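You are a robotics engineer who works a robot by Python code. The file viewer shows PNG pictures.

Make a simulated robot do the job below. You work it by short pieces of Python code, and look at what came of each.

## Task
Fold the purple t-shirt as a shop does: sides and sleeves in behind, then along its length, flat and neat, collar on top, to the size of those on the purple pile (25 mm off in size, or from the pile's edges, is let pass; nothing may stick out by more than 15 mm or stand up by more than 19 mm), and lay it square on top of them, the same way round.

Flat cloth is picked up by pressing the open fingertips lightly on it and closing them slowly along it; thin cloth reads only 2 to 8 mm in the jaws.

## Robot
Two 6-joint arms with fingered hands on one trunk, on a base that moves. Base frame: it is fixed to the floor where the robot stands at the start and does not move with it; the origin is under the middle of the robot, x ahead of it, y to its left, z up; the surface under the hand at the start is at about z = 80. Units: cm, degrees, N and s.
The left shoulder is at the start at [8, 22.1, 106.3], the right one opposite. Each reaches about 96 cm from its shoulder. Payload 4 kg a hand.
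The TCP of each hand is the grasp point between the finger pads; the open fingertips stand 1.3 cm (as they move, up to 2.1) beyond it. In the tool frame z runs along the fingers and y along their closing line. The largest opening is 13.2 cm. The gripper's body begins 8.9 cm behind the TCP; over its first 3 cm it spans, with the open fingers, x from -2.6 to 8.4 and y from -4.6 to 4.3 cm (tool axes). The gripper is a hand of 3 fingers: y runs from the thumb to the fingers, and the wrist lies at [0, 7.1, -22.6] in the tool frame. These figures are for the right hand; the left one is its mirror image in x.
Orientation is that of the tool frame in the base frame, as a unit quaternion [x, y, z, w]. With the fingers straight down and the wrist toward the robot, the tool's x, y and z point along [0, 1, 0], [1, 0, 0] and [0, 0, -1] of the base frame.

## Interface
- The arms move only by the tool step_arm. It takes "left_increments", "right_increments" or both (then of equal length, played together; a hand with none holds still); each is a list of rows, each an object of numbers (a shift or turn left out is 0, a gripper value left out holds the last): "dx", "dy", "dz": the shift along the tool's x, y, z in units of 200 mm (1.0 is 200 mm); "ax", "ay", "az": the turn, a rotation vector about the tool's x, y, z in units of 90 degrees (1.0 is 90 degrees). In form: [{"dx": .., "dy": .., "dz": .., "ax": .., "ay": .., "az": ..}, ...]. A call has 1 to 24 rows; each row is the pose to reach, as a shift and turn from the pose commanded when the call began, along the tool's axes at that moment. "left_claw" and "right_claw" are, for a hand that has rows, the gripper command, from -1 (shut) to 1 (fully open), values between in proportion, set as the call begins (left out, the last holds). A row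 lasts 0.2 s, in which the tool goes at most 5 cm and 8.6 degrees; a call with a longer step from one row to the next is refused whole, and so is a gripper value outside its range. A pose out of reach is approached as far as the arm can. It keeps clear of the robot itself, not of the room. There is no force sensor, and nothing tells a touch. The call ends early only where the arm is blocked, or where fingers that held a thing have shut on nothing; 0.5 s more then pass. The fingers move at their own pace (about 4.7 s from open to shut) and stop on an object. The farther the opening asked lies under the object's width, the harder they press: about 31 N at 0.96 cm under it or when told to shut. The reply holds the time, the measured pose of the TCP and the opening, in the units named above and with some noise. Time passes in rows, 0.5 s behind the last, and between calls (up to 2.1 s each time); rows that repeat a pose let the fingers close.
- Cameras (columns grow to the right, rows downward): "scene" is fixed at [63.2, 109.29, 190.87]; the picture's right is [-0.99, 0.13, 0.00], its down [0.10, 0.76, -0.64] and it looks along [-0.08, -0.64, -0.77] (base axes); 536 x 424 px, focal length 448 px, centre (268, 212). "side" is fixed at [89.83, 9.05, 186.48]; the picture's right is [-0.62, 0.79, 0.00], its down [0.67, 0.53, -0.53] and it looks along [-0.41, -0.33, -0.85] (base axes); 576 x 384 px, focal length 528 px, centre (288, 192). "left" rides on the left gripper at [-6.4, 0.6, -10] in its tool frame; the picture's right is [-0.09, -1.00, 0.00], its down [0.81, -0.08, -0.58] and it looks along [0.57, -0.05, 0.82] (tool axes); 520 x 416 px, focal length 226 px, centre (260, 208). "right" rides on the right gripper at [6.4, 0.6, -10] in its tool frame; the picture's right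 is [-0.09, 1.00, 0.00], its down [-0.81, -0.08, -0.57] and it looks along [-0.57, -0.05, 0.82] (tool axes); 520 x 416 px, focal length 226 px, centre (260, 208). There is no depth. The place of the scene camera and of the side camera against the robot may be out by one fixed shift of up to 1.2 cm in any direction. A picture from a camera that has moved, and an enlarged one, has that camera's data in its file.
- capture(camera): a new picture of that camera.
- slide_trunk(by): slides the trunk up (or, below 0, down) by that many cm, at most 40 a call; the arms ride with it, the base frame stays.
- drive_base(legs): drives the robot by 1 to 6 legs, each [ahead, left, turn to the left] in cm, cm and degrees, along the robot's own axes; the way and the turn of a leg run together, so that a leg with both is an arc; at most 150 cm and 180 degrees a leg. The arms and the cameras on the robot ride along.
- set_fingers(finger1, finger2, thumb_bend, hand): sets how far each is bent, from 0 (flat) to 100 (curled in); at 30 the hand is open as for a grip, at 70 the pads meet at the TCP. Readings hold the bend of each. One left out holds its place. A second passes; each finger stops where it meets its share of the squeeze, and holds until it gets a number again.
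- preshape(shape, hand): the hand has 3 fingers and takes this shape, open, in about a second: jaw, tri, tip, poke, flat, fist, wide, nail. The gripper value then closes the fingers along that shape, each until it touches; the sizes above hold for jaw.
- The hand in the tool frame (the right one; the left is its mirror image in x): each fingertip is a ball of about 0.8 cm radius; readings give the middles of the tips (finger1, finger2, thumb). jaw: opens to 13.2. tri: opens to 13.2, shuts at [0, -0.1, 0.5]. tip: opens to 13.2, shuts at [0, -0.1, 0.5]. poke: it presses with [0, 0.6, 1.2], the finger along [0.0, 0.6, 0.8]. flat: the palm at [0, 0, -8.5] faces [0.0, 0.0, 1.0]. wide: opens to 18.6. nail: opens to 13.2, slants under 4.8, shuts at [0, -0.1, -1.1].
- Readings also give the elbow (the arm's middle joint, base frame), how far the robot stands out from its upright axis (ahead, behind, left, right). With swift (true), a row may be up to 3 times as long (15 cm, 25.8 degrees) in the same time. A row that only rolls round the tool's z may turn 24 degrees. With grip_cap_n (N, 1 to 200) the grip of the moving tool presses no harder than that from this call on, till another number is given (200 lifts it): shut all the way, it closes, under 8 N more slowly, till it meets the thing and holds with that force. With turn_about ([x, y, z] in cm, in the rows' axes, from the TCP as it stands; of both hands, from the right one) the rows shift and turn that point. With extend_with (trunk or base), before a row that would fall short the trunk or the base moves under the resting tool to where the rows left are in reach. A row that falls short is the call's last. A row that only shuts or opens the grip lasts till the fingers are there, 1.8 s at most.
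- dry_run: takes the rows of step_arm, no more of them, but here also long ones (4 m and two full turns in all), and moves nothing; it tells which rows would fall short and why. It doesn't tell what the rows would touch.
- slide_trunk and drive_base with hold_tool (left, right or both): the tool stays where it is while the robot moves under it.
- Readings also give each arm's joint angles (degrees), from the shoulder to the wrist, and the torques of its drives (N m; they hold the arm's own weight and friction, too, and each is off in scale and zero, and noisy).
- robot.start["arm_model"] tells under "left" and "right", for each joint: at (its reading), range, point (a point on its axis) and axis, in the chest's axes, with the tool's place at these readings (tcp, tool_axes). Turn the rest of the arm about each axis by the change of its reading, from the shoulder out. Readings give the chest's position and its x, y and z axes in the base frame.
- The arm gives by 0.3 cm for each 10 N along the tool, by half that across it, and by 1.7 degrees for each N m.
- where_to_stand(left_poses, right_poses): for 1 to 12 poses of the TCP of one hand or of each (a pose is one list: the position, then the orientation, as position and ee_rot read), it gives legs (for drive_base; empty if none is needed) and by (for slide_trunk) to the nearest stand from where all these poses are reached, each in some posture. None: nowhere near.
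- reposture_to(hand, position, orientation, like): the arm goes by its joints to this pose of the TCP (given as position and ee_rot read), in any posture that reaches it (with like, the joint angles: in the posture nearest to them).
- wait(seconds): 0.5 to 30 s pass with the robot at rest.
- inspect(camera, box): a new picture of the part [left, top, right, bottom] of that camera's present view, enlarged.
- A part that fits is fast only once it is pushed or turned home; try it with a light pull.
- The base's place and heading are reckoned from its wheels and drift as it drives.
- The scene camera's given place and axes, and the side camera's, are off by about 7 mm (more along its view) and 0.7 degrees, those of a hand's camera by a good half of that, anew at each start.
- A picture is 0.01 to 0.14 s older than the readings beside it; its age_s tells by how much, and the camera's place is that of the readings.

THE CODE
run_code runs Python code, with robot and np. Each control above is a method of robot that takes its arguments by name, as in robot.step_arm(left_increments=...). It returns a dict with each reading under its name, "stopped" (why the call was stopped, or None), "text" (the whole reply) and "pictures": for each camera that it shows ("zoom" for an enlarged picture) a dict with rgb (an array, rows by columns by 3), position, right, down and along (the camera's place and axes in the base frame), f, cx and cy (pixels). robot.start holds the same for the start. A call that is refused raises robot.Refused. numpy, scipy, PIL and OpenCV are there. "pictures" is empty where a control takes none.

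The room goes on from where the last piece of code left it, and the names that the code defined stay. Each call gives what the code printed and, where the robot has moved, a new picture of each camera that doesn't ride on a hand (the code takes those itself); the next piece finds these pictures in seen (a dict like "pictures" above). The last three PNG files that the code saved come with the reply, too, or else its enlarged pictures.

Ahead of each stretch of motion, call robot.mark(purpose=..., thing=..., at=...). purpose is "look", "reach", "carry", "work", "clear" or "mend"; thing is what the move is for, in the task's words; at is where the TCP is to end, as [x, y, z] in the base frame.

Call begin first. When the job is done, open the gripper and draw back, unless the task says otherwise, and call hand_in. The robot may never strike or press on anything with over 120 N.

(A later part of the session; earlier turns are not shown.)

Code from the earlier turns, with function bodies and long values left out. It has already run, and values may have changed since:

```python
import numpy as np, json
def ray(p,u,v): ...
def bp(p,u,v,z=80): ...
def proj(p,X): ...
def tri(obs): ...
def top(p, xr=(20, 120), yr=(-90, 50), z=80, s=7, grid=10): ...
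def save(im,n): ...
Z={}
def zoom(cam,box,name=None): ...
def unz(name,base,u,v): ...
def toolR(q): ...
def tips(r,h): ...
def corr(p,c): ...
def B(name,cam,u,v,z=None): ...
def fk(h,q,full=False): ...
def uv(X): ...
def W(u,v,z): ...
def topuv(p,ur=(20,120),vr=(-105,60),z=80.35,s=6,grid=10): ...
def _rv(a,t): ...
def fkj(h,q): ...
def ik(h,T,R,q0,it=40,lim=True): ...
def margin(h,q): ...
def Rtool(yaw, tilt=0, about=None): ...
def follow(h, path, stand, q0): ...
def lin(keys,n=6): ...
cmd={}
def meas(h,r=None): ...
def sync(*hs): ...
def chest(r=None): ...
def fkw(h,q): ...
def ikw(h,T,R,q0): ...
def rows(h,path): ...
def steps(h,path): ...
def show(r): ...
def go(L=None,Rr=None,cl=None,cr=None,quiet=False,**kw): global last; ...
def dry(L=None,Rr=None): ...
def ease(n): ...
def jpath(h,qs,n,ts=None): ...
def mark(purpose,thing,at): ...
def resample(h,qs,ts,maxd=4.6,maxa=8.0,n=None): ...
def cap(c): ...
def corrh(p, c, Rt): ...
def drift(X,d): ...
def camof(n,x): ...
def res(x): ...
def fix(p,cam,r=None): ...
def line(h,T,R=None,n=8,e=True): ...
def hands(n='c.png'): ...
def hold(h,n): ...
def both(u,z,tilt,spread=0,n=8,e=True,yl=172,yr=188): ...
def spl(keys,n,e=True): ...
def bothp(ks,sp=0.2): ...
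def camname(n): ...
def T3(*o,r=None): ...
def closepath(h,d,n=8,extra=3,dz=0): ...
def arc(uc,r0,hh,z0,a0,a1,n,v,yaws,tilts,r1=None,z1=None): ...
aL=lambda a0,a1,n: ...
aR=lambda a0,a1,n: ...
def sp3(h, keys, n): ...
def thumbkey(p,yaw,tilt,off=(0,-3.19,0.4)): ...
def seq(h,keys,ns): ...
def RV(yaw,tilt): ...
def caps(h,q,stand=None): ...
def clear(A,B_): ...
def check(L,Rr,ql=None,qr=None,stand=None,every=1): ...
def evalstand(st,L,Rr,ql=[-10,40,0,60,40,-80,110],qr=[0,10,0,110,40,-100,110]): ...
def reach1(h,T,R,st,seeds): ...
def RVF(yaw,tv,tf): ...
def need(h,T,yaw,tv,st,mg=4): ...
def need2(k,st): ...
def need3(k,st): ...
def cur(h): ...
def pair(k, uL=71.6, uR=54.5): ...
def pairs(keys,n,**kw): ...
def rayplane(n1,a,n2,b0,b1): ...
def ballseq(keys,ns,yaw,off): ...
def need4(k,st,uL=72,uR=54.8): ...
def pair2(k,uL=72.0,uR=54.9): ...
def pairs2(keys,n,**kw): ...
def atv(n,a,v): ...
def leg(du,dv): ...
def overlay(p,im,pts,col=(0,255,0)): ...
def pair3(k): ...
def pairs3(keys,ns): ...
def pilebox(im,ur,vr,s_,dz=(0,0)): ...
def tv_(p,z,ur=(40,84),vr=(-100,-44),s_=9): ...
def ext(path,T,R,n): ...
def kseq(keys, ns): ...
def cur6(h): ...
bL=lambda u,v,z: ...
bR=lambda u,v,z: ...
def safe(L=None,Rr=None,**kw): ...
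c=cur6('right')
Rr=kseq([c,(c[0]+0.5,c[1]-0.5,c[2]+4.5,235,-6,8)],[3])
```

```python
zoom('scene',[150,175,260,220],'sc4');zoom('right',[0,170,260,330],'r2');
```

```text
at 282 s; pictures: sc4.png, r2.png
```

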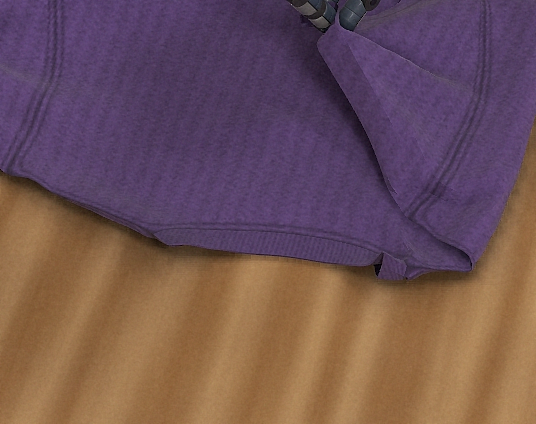

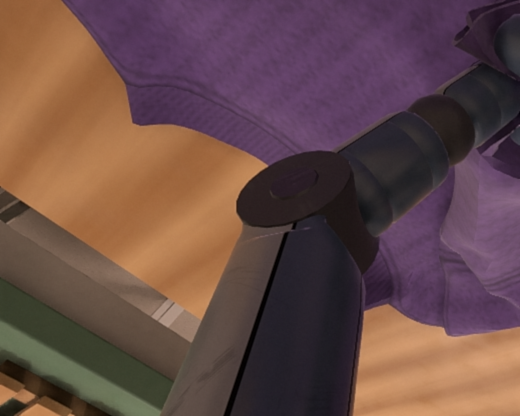

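```python
print('far tip',T3(('sc4',168,245),('r2',134,124)))
print('far rib base',T3(('sc4',155,235),('r2',127,85)))
print('near rib base',T3(('sc4',406,272),('r2',392,305)))
print('near corner',T3(('sc4',471,269),('r2',447,335)))
Rr=kseq([cur6('right'),(72.5,15.2,89.5,235,-8,15),(75.8,16.3,85,235,-8,20),(76,16.6,83,235,-8,20)],[3,4,2])
check(hold('left',len(Rr)),Rr,every=2)
```

```text
far tip (array([75.68, 32.96, 81.95]), array([0.47, 0.47]))
far rib base (array([77.02, 31.73, 81.4 ]), array([0.51, 0.51]))
near rib base (array([59.38, 32.86, 81.17]), array([0.18, 0.18]))
near corner (array([55.25, 32.  , 80.99]), array([0.26, 0.26]))
[99.  15.5 87. ] [ 14.  25.  47.  66. -20.  86.] 0.0 [-46.  19.  65.  33. -40. 130.] 0.0 clr 3.7 elb [ 52.  24. 118.] [ 31.  -8. 116.]
[99.  15.5 87. ] [ 14.  25.  47.  66. -20.  86.] 0.0 [-46.  21.  63.  36. -37. 126.] 0.0 clr 2.0 elb [ 52.  24. 118.] [ 32.  -8. 117.]
[99.  15.5 87. ] [ 14.  25.  47.  66. -20.  86.] 0.0 [-46.  25.  53.  43. -29. 116.] 0.0 clr 2.5 elb [ 52.  24. 118.] [ 34.  -7. 118.]
[99.  15.5 87. ] [ 14.  25.  47.  66. -20.  86.] 0.0 [-46.  30.  39.  59. -22.  98.] 0.0 clr 3.7 elb [ 52.  24. 118.] [ 37.  -5. 120.]
[99.  15.5 87. ] [ 14.  25.  47.  66. -20.  86.] 0.0 [-46.  36.  24.  81. -19.  74.] 0.0 clr 4.7 elb [ 52.  24. 118.] [ 40.  -4. 122.]
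at 282 s; pictures: none, as the robot has not moved
```

```python
Rr=kseq([cur6('right'),(72.3,14.6,90,235,-8,15),(75.5,15.0,86,235,-8,20),(75.8,15.1,83.6,235,-8,20)],[3,4,2])
safe(Rr=Rr)
zoom('right',[0,0,520,416],'r1');zoom('scene',[150,110,300,225],'sc2');
a=topuv(fix(Z['sc2'],'scene'),ur=(40,105),vr=(-20,40),z=80.8,s=11,grid=5);save(a,'t.png')
```

```text
t 284.7 stopped None chest [ 17.6   8.7 150.2] [18.85, 4.18, -35.7]
left [99.07 15.62 87.13] err [0.07 0.12 0.13] 0.4 gap 0.0 bend [71.0, 72.0, 70.0] tips [[-1.2, 0.68, 0.67], [1.18, 0.32, 0.49], [0.02, -0.57, 0.47]] 
   q [14.1, 24.3, 0.0, 49.1, 64.4, -20.2, 88.0] tq [-0.13, 17.61, 0.04, 6.72, 0.19, 0.28, -0.05]
right [75.79 15.01 83.59] err [-0.01 -0.09 -0.01] 0.3 gap 0.0 bend [72.0, 72.0, 70.0] tips [[1.14, 0.28, 0.56], [-1.2, 0.34, 0.47], [-0.02, -0.48, 0.34]] 
   q [-44.9, 30.1, 0.0, 36.5, 64.7, -21.9, 90.3] tq [0.2, 15.28, -0.12, 5.34, 0.15, 0.1, 0.19]
at 285 s; pictures: scene, side, r1.png, sc2.png, t.png
```

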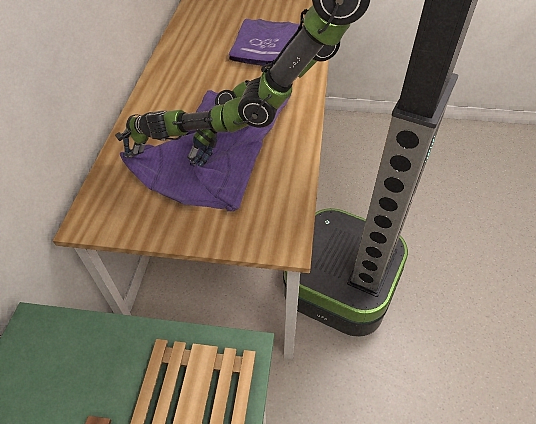

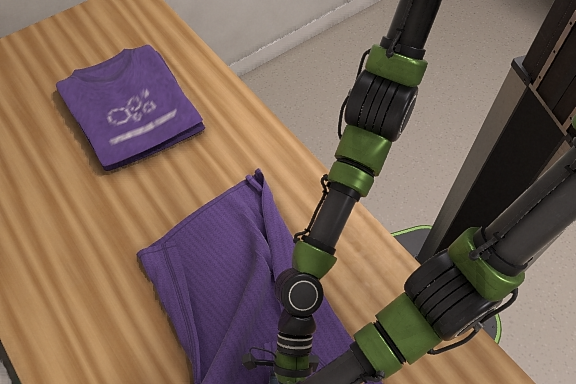

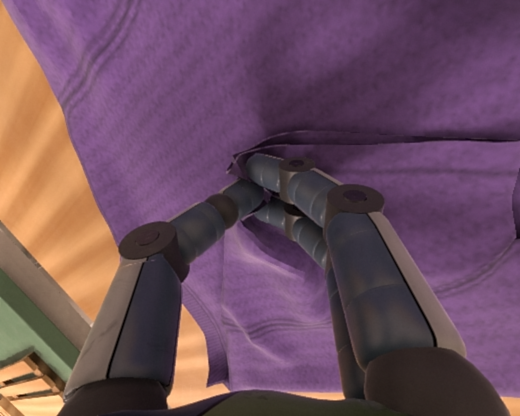

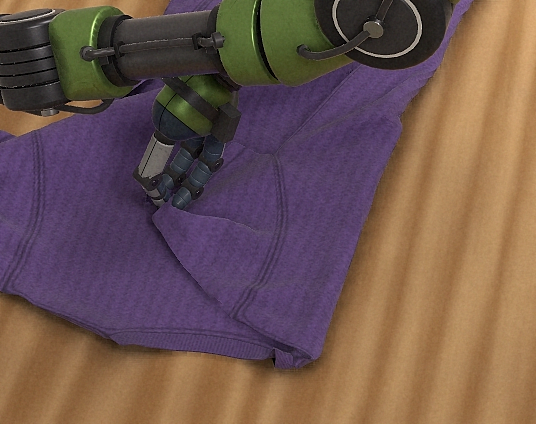

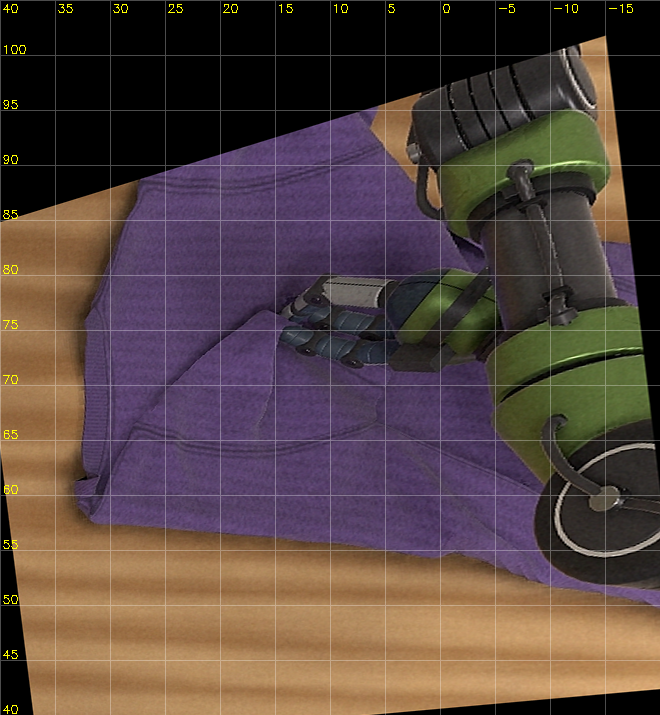

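```python
Rr=kseq([cur6('right'),(71.5,14.8,88,235,-8,17),(67.5,14.8,91.5,235,-8,12),(71.5,15.2,87,235,-8,16),(73.1,15.4,83.4,235,-8,17)],[2,3,3,3])
safe(Rr=Rr)
zoom('right',[0,0,520,416],'r1');zoom('scene',[150,110,300,225],'sc2');
a=topuv(fix(Z['sc2'],'scene'),ur=(40,105),vr=(-20,40),z=80.8,s=11,grid=5);save(a,'t.png')
```

```text
t 287.7 stopped None chest [ 17.6   8.7 150.2] [18.84, 4.18, -35.7]
left [99.06 15.62 87.13] err [0.06 0.12 0.13] 0.4 gap 0.0 bend [71.0, 72.0, 70.0] tips [[-1.2, 0.68, 0.67], [1.18, 0.32, 0.49], [0.02, -0.57, 0.47]] 
   q [14.1, 24.3, 0.0, 49.1, 64.4, -20.2, 88.0] tq [0.16, 17.41, -0.3, 6.9, 0.36, 0.37, -0.02]
right [73.07 15.35 83.41] err [-0.03 -0.05  0.01] 0.2 gap 0.0 bend [72.0, 72.0, 71.0] tips [[1.15, 0.16, 0.55], [-1.2, 0.34, 0.47], [-0.02, -0.48, 0.34]] 
   q [-46.0, 25.6, 0.0, 44.8, 52.6, -24.9, 105.5] tq [-0.61, 14.39, 0.45, 5.75, 0.24, 0.42, 0.13]
at 288 s; pictures: scene, side, r1.png, sc2.png, t.png
```

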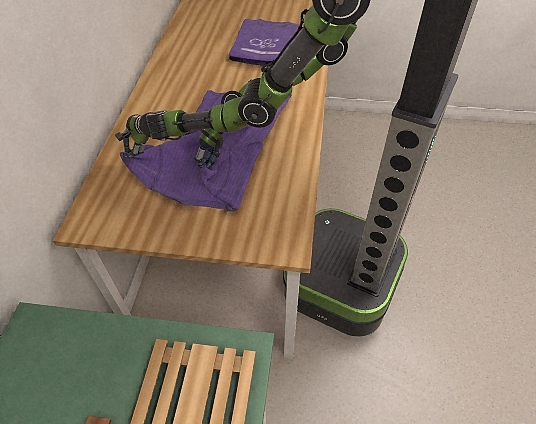

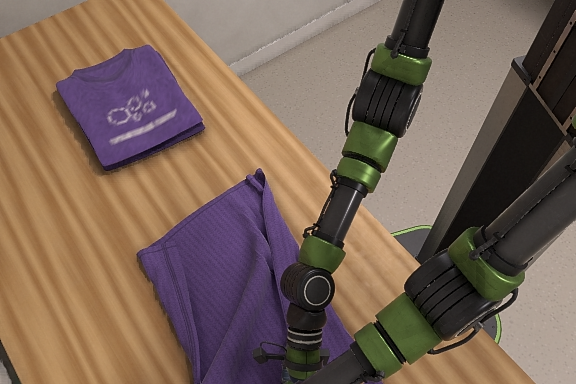

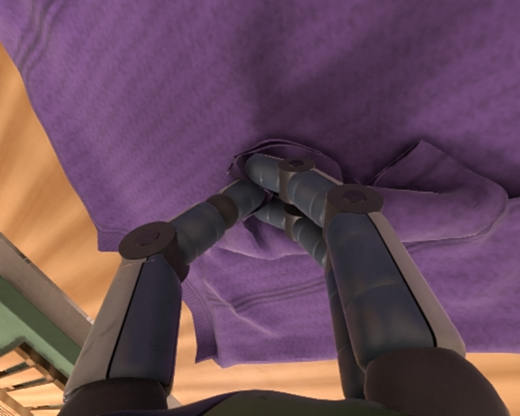

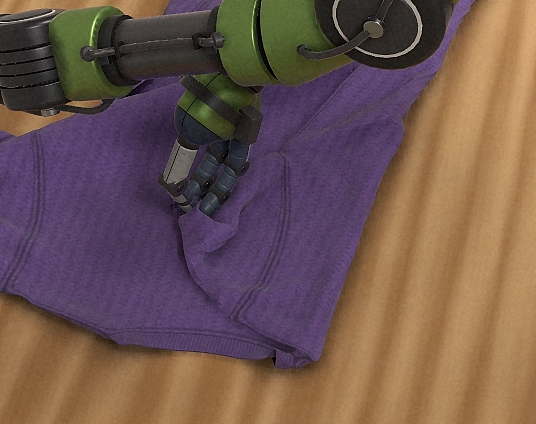

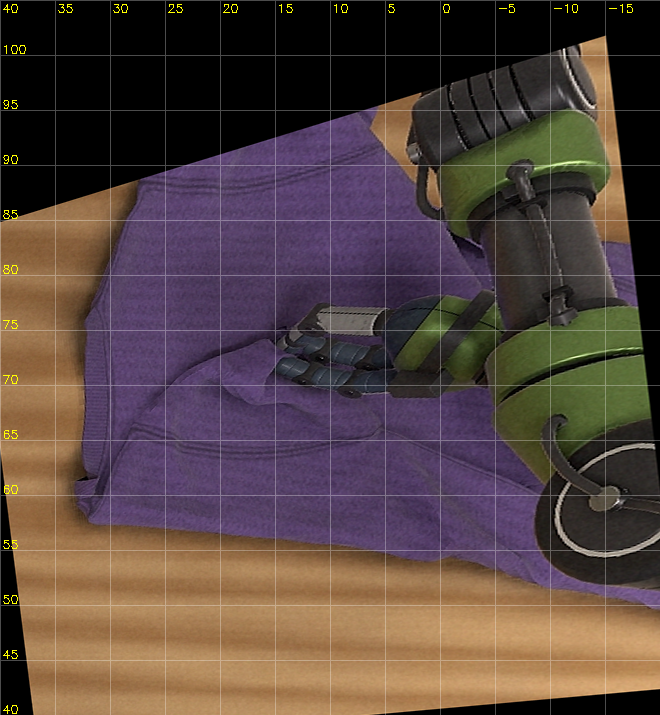

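```python
for keys in([(64,14,93,240,-14,14),(54,15,99,245,-25,12),(44,18,100,250,-35,8)],
            [(64,14,93,240,-14,14),(54,13,99,245,-22,12),(44,14,100,250,-28,8)]):
    Rr=kseq([cur6('right')]+keys,[4,4,4])
    check(hold('left',len(Rr)),Rr,every=2);dry(Rr=Rr)
```

```text
[99.  15.5 87. ] [ 14.  25.  47.  66. -20.  86.] 0.0 [-46.  19.  59.  44. -32. 116.] 0.0 clr 5.5 elb [ 52.  24. 118.] [ 31.  -8. 116.]
[99.  15.5 87. ] [ 14.  25.  47.  66. -20.  86.] 0.0 [-45.  10.  80.  40. -43. 124.] 0.0 clr 4.6 elb [ 52.  24. 118.] [ 26. -11. 114.]
[99.  15.5 87. ] [ 14.  25.  47.  66. -20.  86.] 0.0 [-45.   3.  94.  42. -50. 126.] 0.0 clr 4.6 elb [ 52.  24. 118.] [ 22. -12. 113.]
[99.  15.5 87. ] [ 14.  25.  47.  66. -20.  86.] 0.0 [-46.  -3. 105.  47. -53. 126.] 0.0 clr 4.7 elb [ 52.  24. 118.] [ 18. -14. 113.]
[99.  15.5 87. ] [ 14.  25.  47.  66. -20.  86.] 0.0 [-47.  -9. 111.  53. -53. 123.] 0.0 clr 5.7 elb [ 52.  24. 118.] [ 15. -16. 113.]
[99.  15.5 87. ] [ 14.  25.  47.  66. -20.  86.] 0.0 [-51. -15. 114.  59. -50. 121.] 0.0 clr 6.2 elb [ 52.  24. 118.] [ 12. -18. 113.]
[99.  15.5 87. ] [ 14.  25.  47.  66. -20.  86.] 0.0 [-53. -17. 115.  62. -47. 119.] 0.0 clr 6.9 elb [ 52.  24. 118.] [ 11. -19. 113.]
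every row is in reach
right fingertips at the last pose, as now bent (base frame): [[48.2, 5.8, 99.4], [46.0, 6.8, 99.5], [47.4, 6.7, 100.1]]
[99.  15.5 87. ] [ 14.  25.  47.  66. -20.  86.] 0.0 [-46.  19.  59.  44. -32. 116.] 0.0 clr 5.4 elb [ 52.  24. 118.] [ 31.  -8. 116.]
[99.  15.5 87. ] [ 14.  25.  47.  66. -20.  86.] 0.0 [-45.  10.  80.  40. -43. 124.] 0.0 clr 4.5 elb [ 52.  24. 118.] [ 26. -10. 114.]
[99.  15.5 87. ] [ 14.  25.  47.  66. -20.  86.] 0.0 [-45.   3.  94.  41. -51. 126.] 0.0 clr 4.8 elb [ 52.  24. 118.] [ 22. -12. 113.]
[99.  15.5 87. ] [ 14.  25.  47.  66. -20.  86.] 0.0 [-45.  -4. 106.  45. -55. 126.] 0.0 clr 5.6 elb [ 52.  24. 118.] [ 18. -14. 113.]
[99.  15.5 87. ] [ 14.  25.  47.  66. -20.  86.] 0.0 [-45. -10. 113.  49. -56. 125.] 0.0 clr 7.0 elb [ 52.  24. 118.] [ 14. -16. 113.]
[99.  15.5 87. ] [ 14.  25.  47.  66. -20.  86.] 0.0 [-48. -16. 118.  52. -55. 124.] 0.0 clr 7.8 elb [ 52.  24. 118.] [ 11. -18. 113.]
[99.  15.5 87. ] [ 14.  25.  47.  66. -20.  86.] 0.0 [-50. -19. 120.  54. -54. 124.] 0.0 clr 8.6 elb [ 52.  24. 118.] [  9. -19. 113.]
every row is in reach
right fingertips at the last pose, as now bent (base frame): [[47.1, 1.8, 99.4], [45.0, 2.9, 99.5], [46.4, 2.9, 100.0]]
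at 288 s; pictures: scene, side
```

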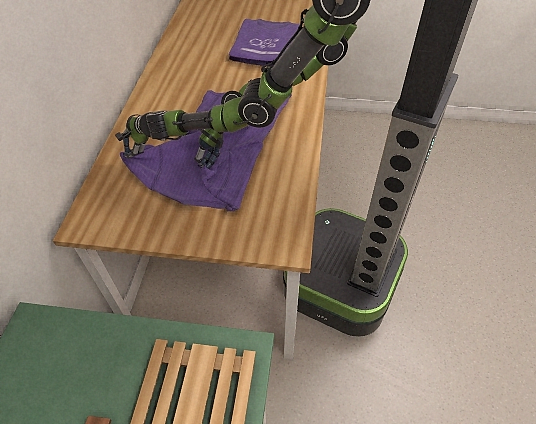

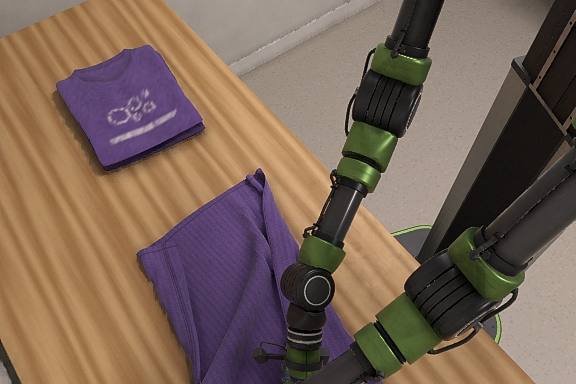

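```python
mark('mend','purple t-shirt',(44,18,100))
Rr=kseq([cur6('right'),(64,14,93,240,-14,14),(54,15,99,245,-25,12),(44,18,100,250,-35,8)],[4,4,4])
safe(Rr=Rr)
zoom('scene',[150,100,310,225],'sc2');zoom('right',[0,0,520,416],'r1');
a=topuv(fix(Z['sc2'],'scene'),ur=(40,105),vr=(-20,40),z=80.8,s=11,grid=5);save(a,'t.png')
```

```text
t 291.1 stopped None chest [ 17.5   8.6 150.2] [18.85, 4.18, -35.7]
left [99.08 15.6  87.1 ] err [0.08 0.1  0.1 ] 0.4 gap 0.0 bend [71.0, 72.0, 70.0] tips [[-1.2, 0.68, 0.67], [1.18, 0.32, 0.49], [0.02, -0.57, 0.47]] 
   q [14.1, 24.6, 0.0, 48.5, 65.0, -20.1, 87.4] tq [0.08, 17.52, -0.65, 6.7, 0.12, 0.37, -0.04]
right [ 43.97  18.02 100.13] err [-0.03  0.02  0.13] 0.2 gap 0.0 bend [71.0, 72.0, 71.0] tips [[1.26, 0.22, 0.68], [-1.2, 0.34, 0.47], [0.04, -0.4, 0.3]] 
   q [-53.8, -17.5, 0.0, 115.6, 62.0, -47.0, 119.3] tq [0.5, 2.22, -0.31, 5.92, 0.61, 0.26, 0.21]
at 292 s; pictures: scene, side, sc2.png, r1.png, t.png
```

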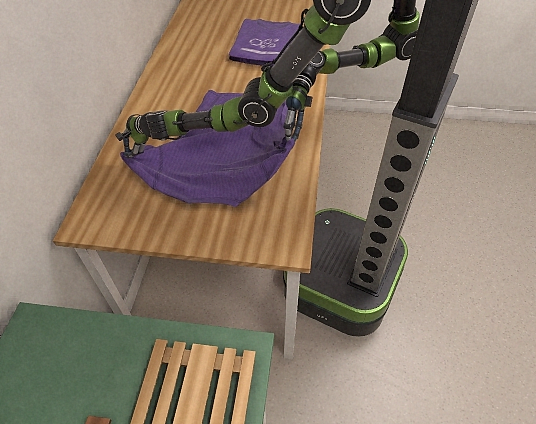

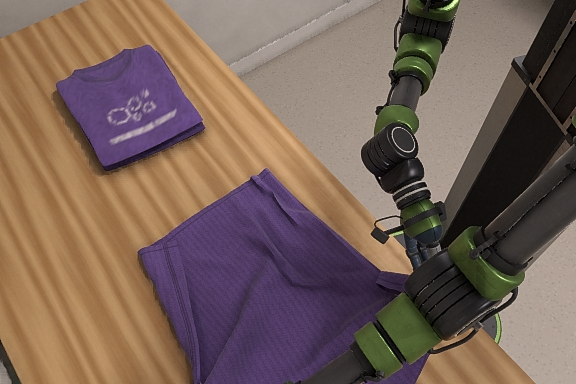

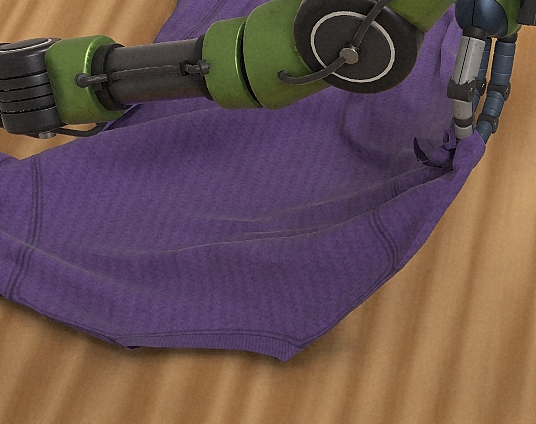

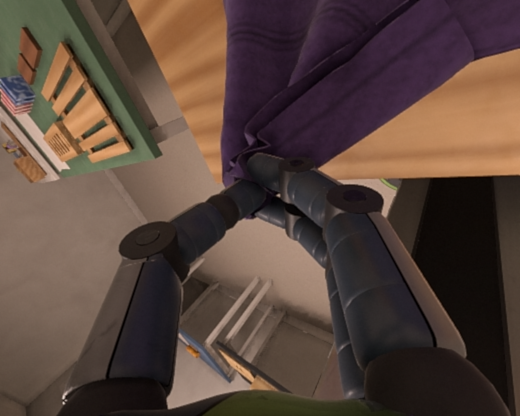

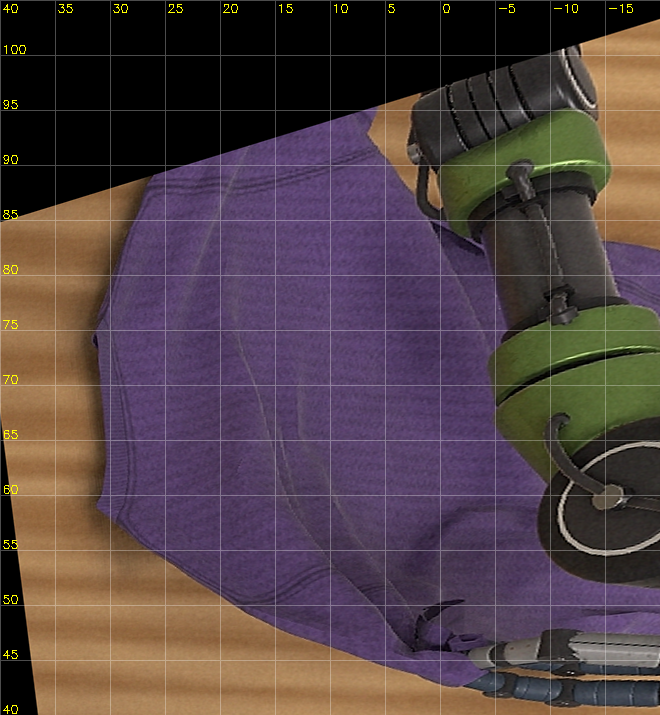

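```python
mark('work','purple t-shirt',(72.5,15.3,83.2))
Rr=kseq([cur6('right'),(52,16.5,99,245,-26,10),(62,15.5,96,240,-15,13),(68.5,15.2,89,236,-9,15)],[3,4,4])
safe(Rr=Rr)
zoom('scene',[150,100,310,225],'sc2');zoom('scene',[160,175,260,220],'sc4');zoom('right',[0,100,330,400],'r2');
a=topuv(fix(Z['sc2'],'scene'),ur=(40,105),vr=(-20,40),z=80.8,s=11,grid=5);save(a,'t.png')
```

```text
t 294.6 stopped None chest [ 17.6   8.7 150.2] [18.85, 4.18, -35.7]
left [99.1  15.64 87.07] err [0.1  0.14 0.07] 0.4 gap 0.0 bend [71.0, 72.0, 70.0] tips [[-1.2, 0.68, 0.67], [1.18, 0.32, 0.49], [0.02, -0.57, 0.47]] 
   q [14.1, 24.4, 0.0, 48.8, 64.8, -20.2, 87.6] tq [-0.36, 16.81, 0.27, 7.04, 0.2, 0.38, -0.04]
right [68.53 15.17 89.06] err [ 0.03 -0.03  0.06] 0.2 gap 0.0 bend [71.0, 72.0, 71.0] tips [[1.26, 0.22, 0.68], [-1.2, 0.34, 0.47], [0.04, -0.4, 0.3]] 
   q [-47.1, 14.6, 0.0, 71.7, 34.9, -38.1, 127.6] tq [-0.04, 10.95, -0.19, 5.87, 0.19, 0.62, 0.03]
at 295 s; pictures: scene, side, sc4.png, r2.png, t.png
```

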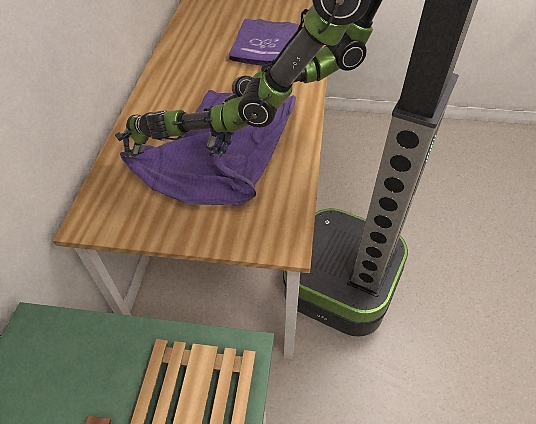

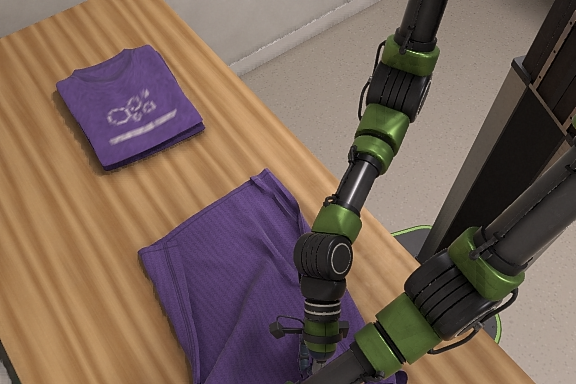

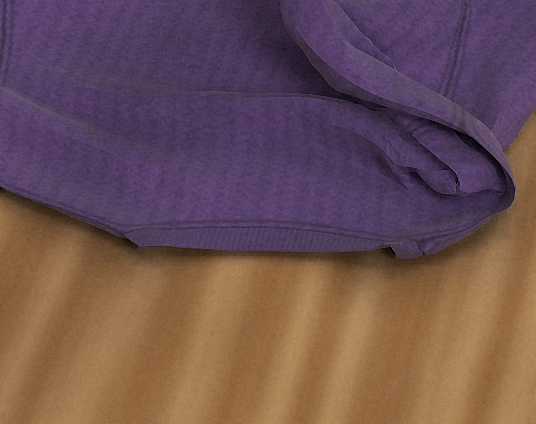

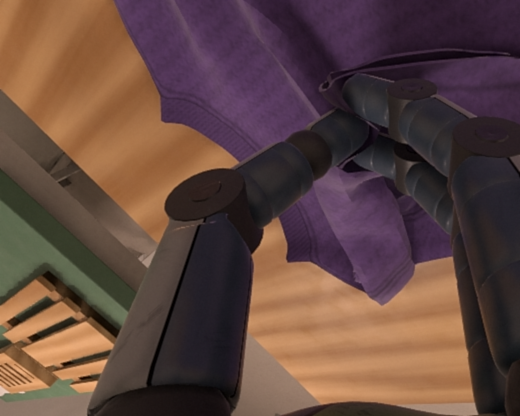

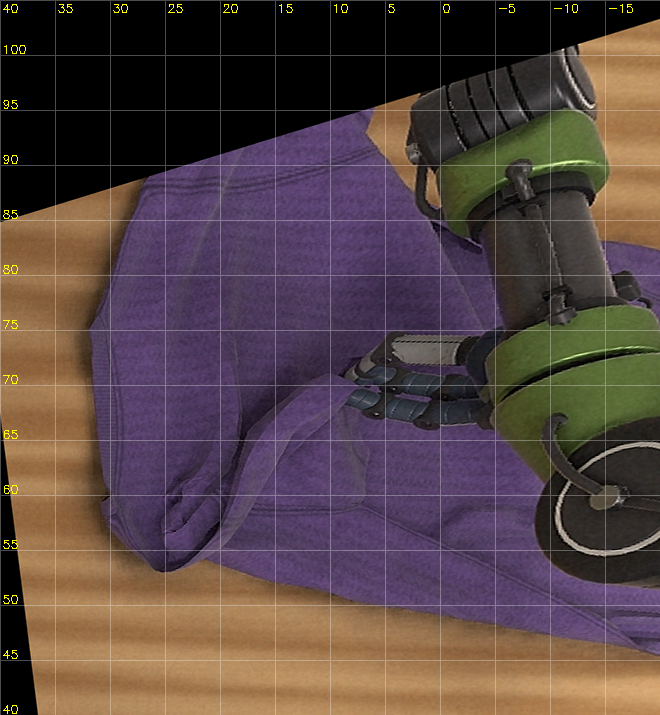

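```python
mark('mend','purple t-shirt',(36.5,11,85))
Rr=kseq([cur6('right'),(60,15,95,240,-15,10),(48,14.5,95,245,-18,3),(39,13.5,89,250,-15,-5),(36.3,11,85,255,-10,-8)],[3,4,4,3])
L=[cmd['left']]*7+kseq([cur6('left'),(99.8,11,85,140,0,30)],[7])
check(L,Rr,every=2);r=dry(L=L,Rr=Rr)
```

```text
[99.  15.5 87. ] [ 14.  25.  48.  66. -20.  87.] 0.0 [-47.  10.  81.  35. -44. 130.] 0.0 clr 3.4 elb [ 52.  24. 118.] [ 26. -10. 114.]
[99.  15.5 87. ] [ 14.  25.  48.  66. -20.  87.] 0.0 [-48.   3.  95.  37. -52. 134.] 0.0 clr 3.9 elb [ 52.  24. 118.] [ 22. -12. 113.]
[99.  15.5 87. ] [ 14.  25.  48.  66. -20.  87.] 0.0 [-49.  -4. 103.  39. -54. 135.] 0.0 clr 6.3 elb [ 52.  24. 118.] [ 18. -14. 113.]
[99.  15.5 87. ] [ 14.  25.  48.  66. -20.  87.] 0.0 [-52. -10. 109.  40. -55. 137.] 0.0 clr 8.1 elb [ 52.  24. 118.] [ 14. -16. 113.]
[99.2 14.2 86.4] [ 12.  27.  44.  70. -18.  82.] 0.0 [-55. -15. 110.  40. -54. 138.] 0.0 clr 11.6 elb [ 53.  23. 118.] [ 12. -18. 113.]
[99.5 12.9 85.9] [ 11.  29.  39.  77. -16.  75.] 0.0 [-58. -17. 107.  41. -53. 136.] 0.0 clr 16.2 elb [ 54.  23. 119.] [ 11. -19. 113.]
[99.7 11.6 85.3] [ 10.  31.  34.  88. -14.  65.] 0.0 [-58. -18. 104.  42. -54. 133.] 0.0 clr 18.4 elb [ 55.  22. 120.] [ 10. -20. 113.]
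[99.8 11.  85. ] [  9.  33.  30.  96. -14.  57.] 0.0 [-57. -18. 102.  42. -55. 130.] 0.0 clr 19.5 elb [ 56.  22. 121.] [ 10. -20. 113.]
every row is in reach
left fingertips at the last pose, as now bent (base frame): [[100.3, -13.5, 84.8], [98.7, -15.2, 84.3], [99.9, -15.1, 85.1]]
right fingertips at the last pose, as now bent (base frame): [[38.7, 0.7, 84.2], [36.6, 1.8, 84.7], [38.1, 1.8, 84.8]]
at 295 s; pictures: scene, side
```

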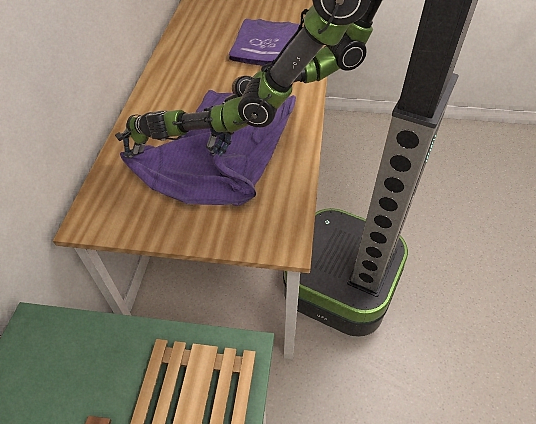

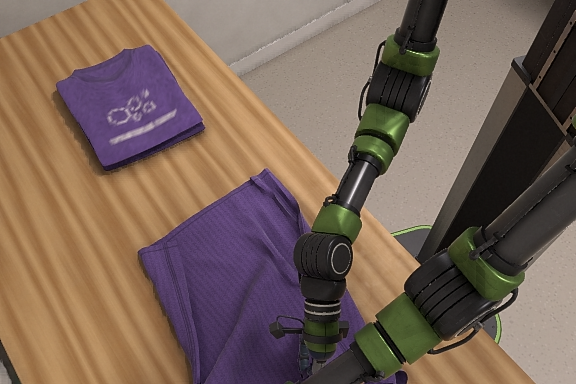

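```python
safe(L=L,Rr=Rr)
zoom('scene',[110,70,330,230],'sc2');zoom('side',[120,130,460,384],'sd1')
a=topuv(fix(Z['sc2'],'scene'),ur=(30,105),vr=(-42,40),z=80.6,s=8,grid=5);b=topuv(fix(Z['sd1'],'side'),ur=(30,105),vr=(-42,40),z=80.6,s=8,grid=5);save(np.hstack([a,b]),'t.png')
```

```text
t 298.6 stopped None chest [ 17.5   8.6 150.2] [18.84, 4.18, -35.7]
left [99.92 11.08 85.15] err [0.12 0.08 0.15] 0.4 gap 0.0 bend [71.0, 72.0, 70.0] tips [[-1.2, 0.68, 0.67], [1.18, 0.32, 0.49], [0.02, -0.57, 0.47]] 
   q [9.3, 32.0, 0.0, 32.2, 92.7, -13.9, 60.3] tq [-0.01, 19.71, 0.36, 5.81, 0.06, -0.07, -0.03]
right [36.28 10.97 85.1 ] err [-0.02 -0.03  0.1 ] 0.3 gap 0.0 bend [71.0, 72.0, 71.0] tips [[1.2, 0.28, 0.7], [-1.2, 0.34, 0.47], [0.04, -0.4, 0.3]] 
   q [-57.7, -18.4, 0.0, 102.7, 42.1, -55.1, 130.6] tq [0.28, 1.43, -0.1, 6.0, 0.44, 0.03, 0.34]
at 299 s; pictures: scene, side, sc2.png, sd1.png, t.png
```

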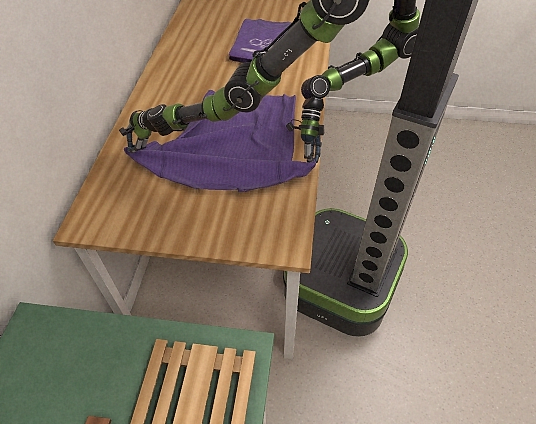

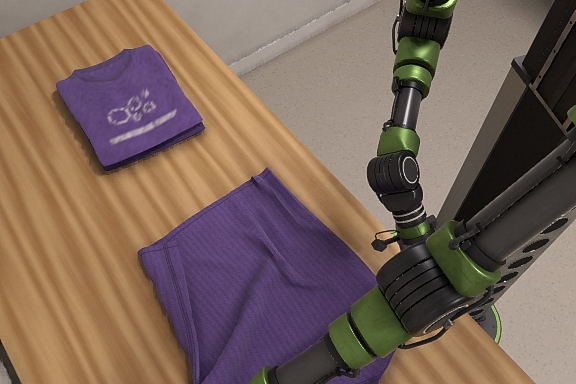

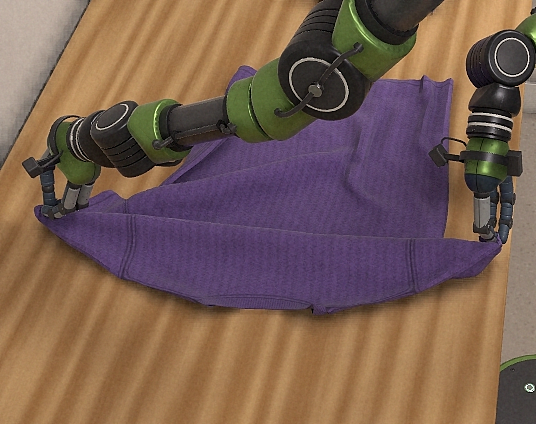

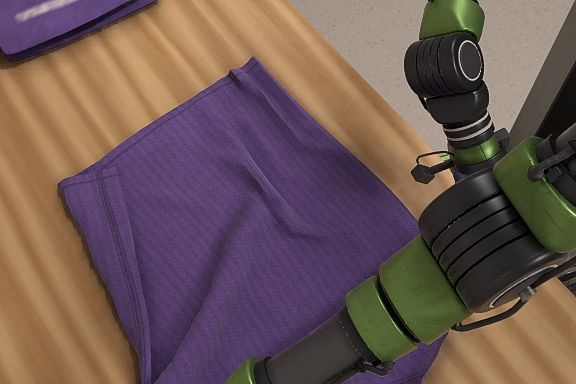

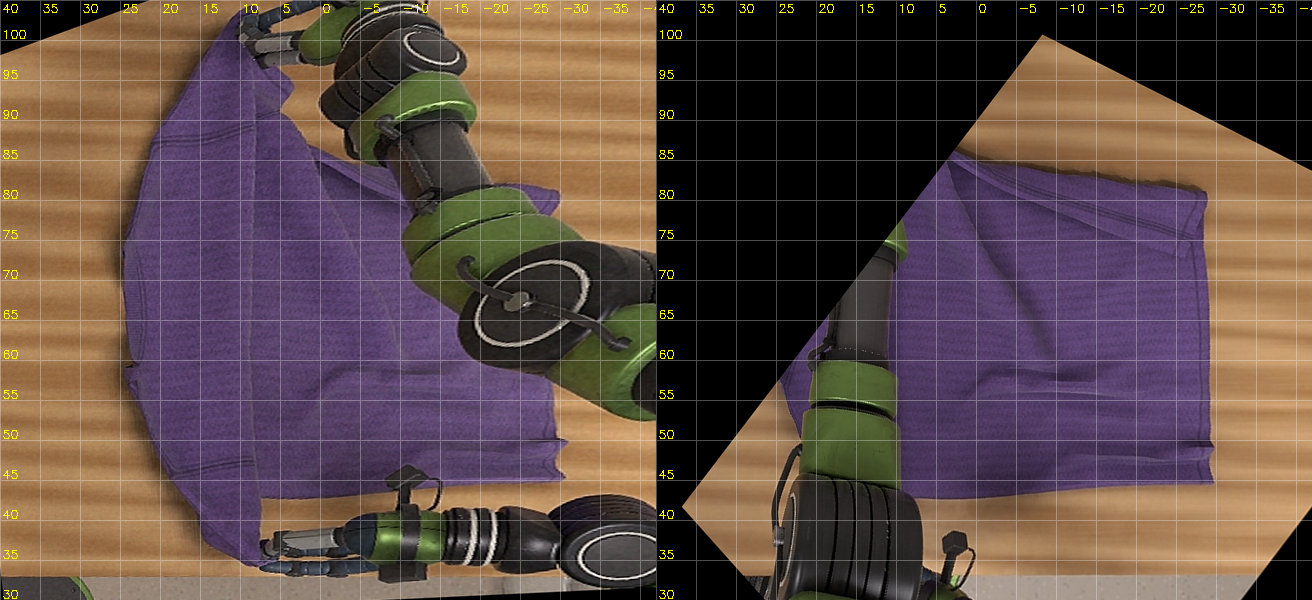

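```python
zoom('scene',[175,165,265,200],'sc4');H=hands()
for vv in(17,23):
  for tvr in(-10,-25):
    L=[((99.8,vv,83),RVF(140,0,30))];Rr=[((36.0,vv,83),RVF(255,tvr,-8))]
    check(L,Rr)
```

```text
[99.8 17.  83. ] [ 16.  37.  18. 113. -21.  35.] 0.0 [-67. -12.  94.  39. -47. 138.] 0.0 clr 21.1 elb [ 58.  24. 123.] [ 14. -18. 113.]
[99.8 17.  83. ] [ 16.  37.  18. 113. -21.  35.] 0.0 [-60. -16.  91.  66. -43. 113.] 0.0 clr 26.2 elb [ 58.  24. 123.] [ 12. -19. 113.]
[99.8 23.  83. ] [ 22.  35.  22. 102. -26.  44.] 0.0 [-74.  -5.  87.  34. -44. 146.] 0.0 clr 18.5 elb [ 57.  27. 122.] [ 17. -14. 112.]
[99.8 23.  83. ] [ 22.  35.  22. 102. -26.  44.] 0.0 [-69. -10.  86.  63. -35. 120.] 0.0 clr 23.5 elb [ 57.  27. 122.] [ 15. -17. 113.]
at 299 s; pictures: sc4.png, c.png
```

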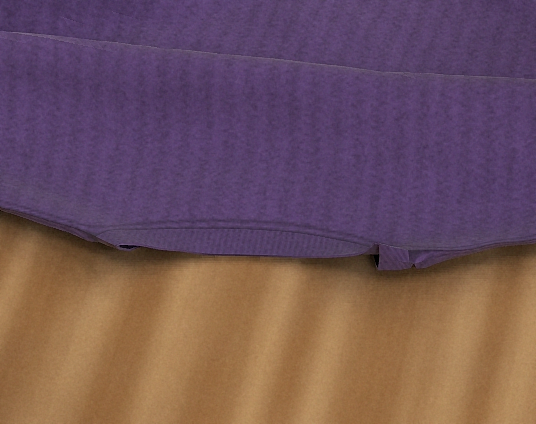

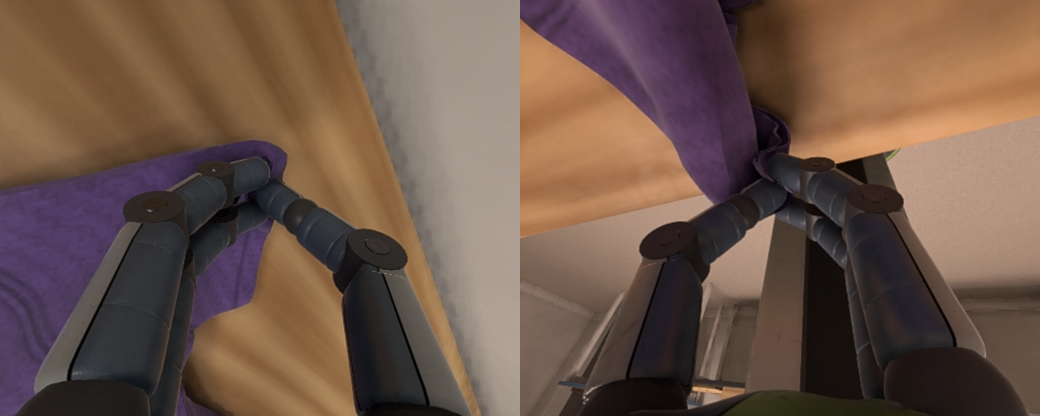

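```python
L=kseq([cur6('left'),(99.5,16,84.2,140,0,30),(99.4,21.5,83.3,140,0,30)],[5,5])
Rr=kseq([cur6('right'),(36.0,16,84.2,255,-14,-8),(35.9,21.5,83.3,255,-18,-8)],[5,5])
safe(L=L,Rr=Rr)
def both_views(ur=(30,105),vr=(-42,48),z=80.6,s=7):
    zoom('scene',[100,70,330,250],'sc2');zoom('side',[120,130,480,384],'sd1')
    a=topuv(fix(Z['sc2'],'scene'),ur=ur,vr=vr,z=z,s=s,grid=5);b=topuv(fix(Z['sd1'],'side'),ur=ur,vr=vr,z=z,s=s,grid=5);save(np.hstack([a,b]),'t.png')
both_views()
```

```text
t 301.2 stopped None chest [ 17.5   8.7 150.2] [18.84, 4.18, -35.7]
left [99.42 21.66 83.48] err [0.02 0.16 0.18] 0.4 gap 0.0 bend [71.0, 72.0, 70.0] tips [[-1.2, 0.68, 0.67], [1.18, 0.32, 0.49], [0.02, -0.57, 0.47]] 
   q [20.9, 30.0, 0.0, 32.5, 91.4, -24.3, 56.3] tq [0.65, 19.24, 0.19, 5.9, 0.24, -0.05, -0.14]
right [35.85 21.54 83.41] err [-0.05  0.04  0.11] 0.2 gap 0.0 bend [71.0, 72.0, 71.0] tips [[1.24, 0.32, 0.69], [-1.2, 0.34, 0.47], [0.04, -0.4, 0.3]] 
   q [-70.1, -9.9, 0.0, 89.9, 48.1, -39.7, 133.2] tq [-0.33, 4.56, -0.29, 5.69, 0.56, 0.21, 0.22]
at 302 s; pictures: scene, side, sc2.png, sd1.png, t.png
```

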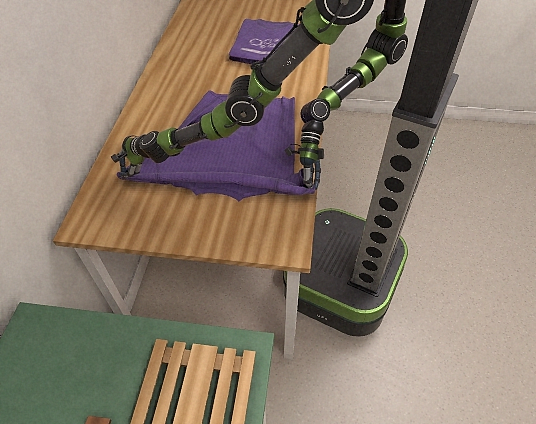

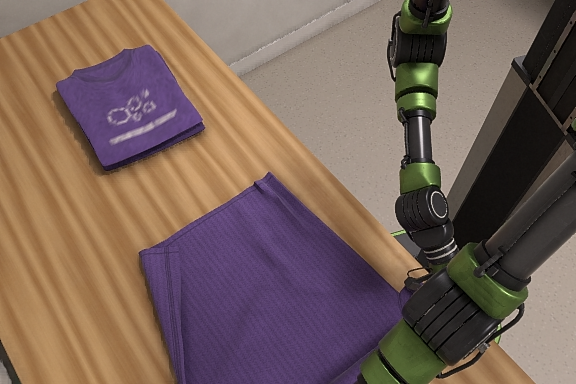

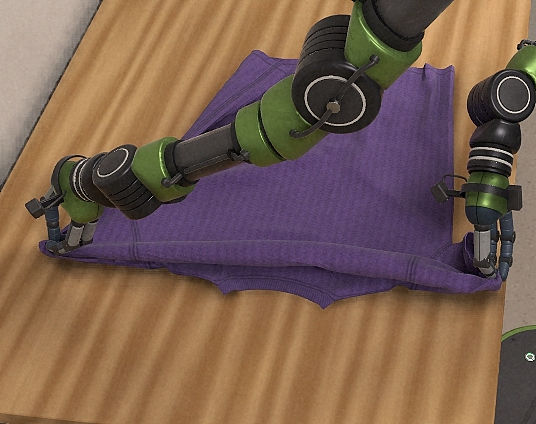

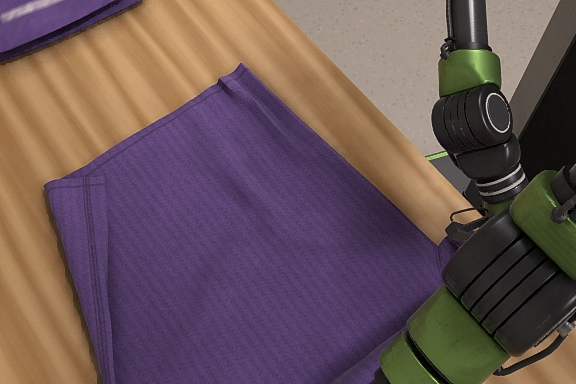

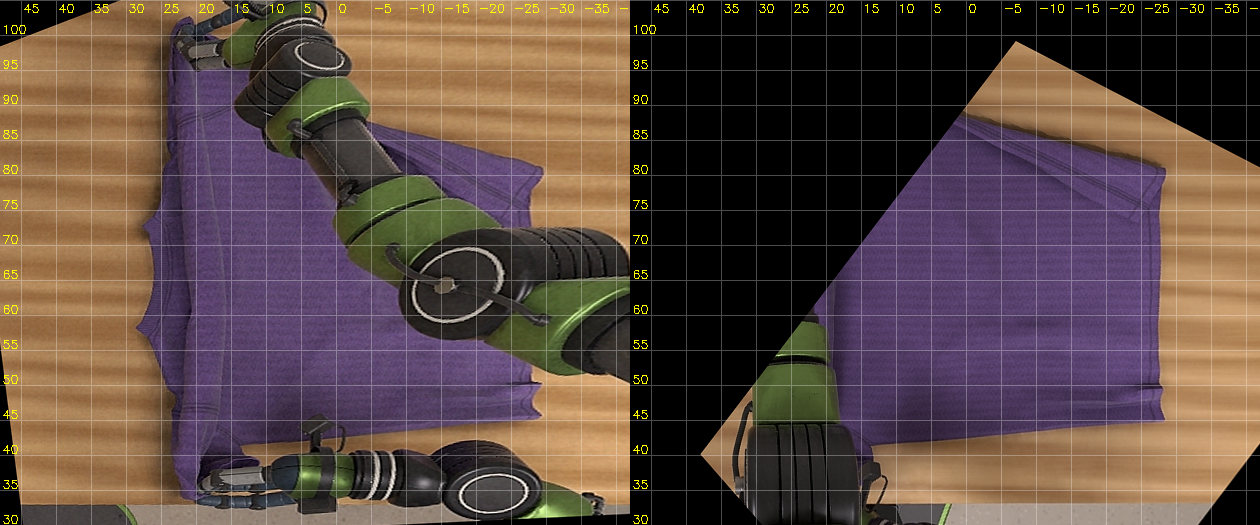

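```python
mark('mend','purple t-shirt',(41,21.5,82.6))
last=robot.drive_base(legs=[leg(5.5,-1)]);sync();show(last)
cl_=cur6('left');cr_=cur6('right')
L=kseq([cl_,(cl_[0],cl_[1],82.7)+cl_[3:]],[2]);Rr=kseq([cr_,(cr_[0]-0.5,cr_[1],82.5)+cr_[3:]],[2])
L+=[L[-1]]*6;Rr+=[Rr[-1]]*6
mark('clear','purple t-shirt',(45,12,95))
safe(L=L,Rr=Rr,cl=-0.4,cr=-0.4)
both_views(ur=(30,112))
```

```text
t 303.7 stopped None chest [ 22.8   7.7 150.2] [23.68, 2.21, -35.8]
left [104.74  20.73  83.58] err [0. 0. 0.] 0.0 gap 0.0 bend [71.0, 72.0, 70.0] tips [[-1.2, 0.68, 0.67], [1.18, 0.32, 0.49], [0.02, -0.57, 0.47]] 
   q [20.9, 29.9, 0.0, 32.6, 91.3, -24.3, 56.4] tq [-0.22, 19.3, 0.35, 5.77, 0.33, 0.0, -0.07]
right [41.18 20.55 83.39] err [0. 0. 0.] 0.0 gap 0.0 bend [71.0, 72.0, 71.0] tips [[1.24, 0.32, 0.69], [-1.2, 0.34, 0.47], [0.04, -0.4, 0.3]] 
   q [-70.1, -9.9, 0.0, 89.8, 48.3, -39.7, 133.0] tq [0.45, 5.36, 0.21, 5.64, 0.49, 0.06, 0.19]
t 305.8 stopped None chest [ 22.9   7.7 150.2] [23.67, 2.21, -35.8]
left [104.97  20.62  82.92] err [ 0.23 -0.1   0.22] 0.0 gap 3.95 bend [58.0, 59.0, 58.0] tips [[-1.19, 2.82, 0.63], [1.19, 2.51, 0.52], [-0.02, -2.89, 0.41]] 
   q [20.9, 32.5, 0.0, 26.7, 98.9, -24.6, 48.0] tq [1.66, 14.95, -0.36, 3.43, -0.13, 0.34, 0.06]
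right [40.77 20.5  82.52] err [ 0.09 -0.06  0.02] 0.3 gap 3.95 bend [58.0, 58.0, 58.0] tips [[1.24, 2.82, 0.39], [-1.18, 2.88, 0.51], [-0.01, -2.93, 0.39]] 
   q [-70.7, -10.0, 0.0, 88.3, 49.4, -38.2, 131.7] tq [0.08, 4.51, 0.21, 6.16, 0.36, 0.29, 0.2]
at 306 s; pictures: scene, side, sc2.png, sd1.png, t.png
```

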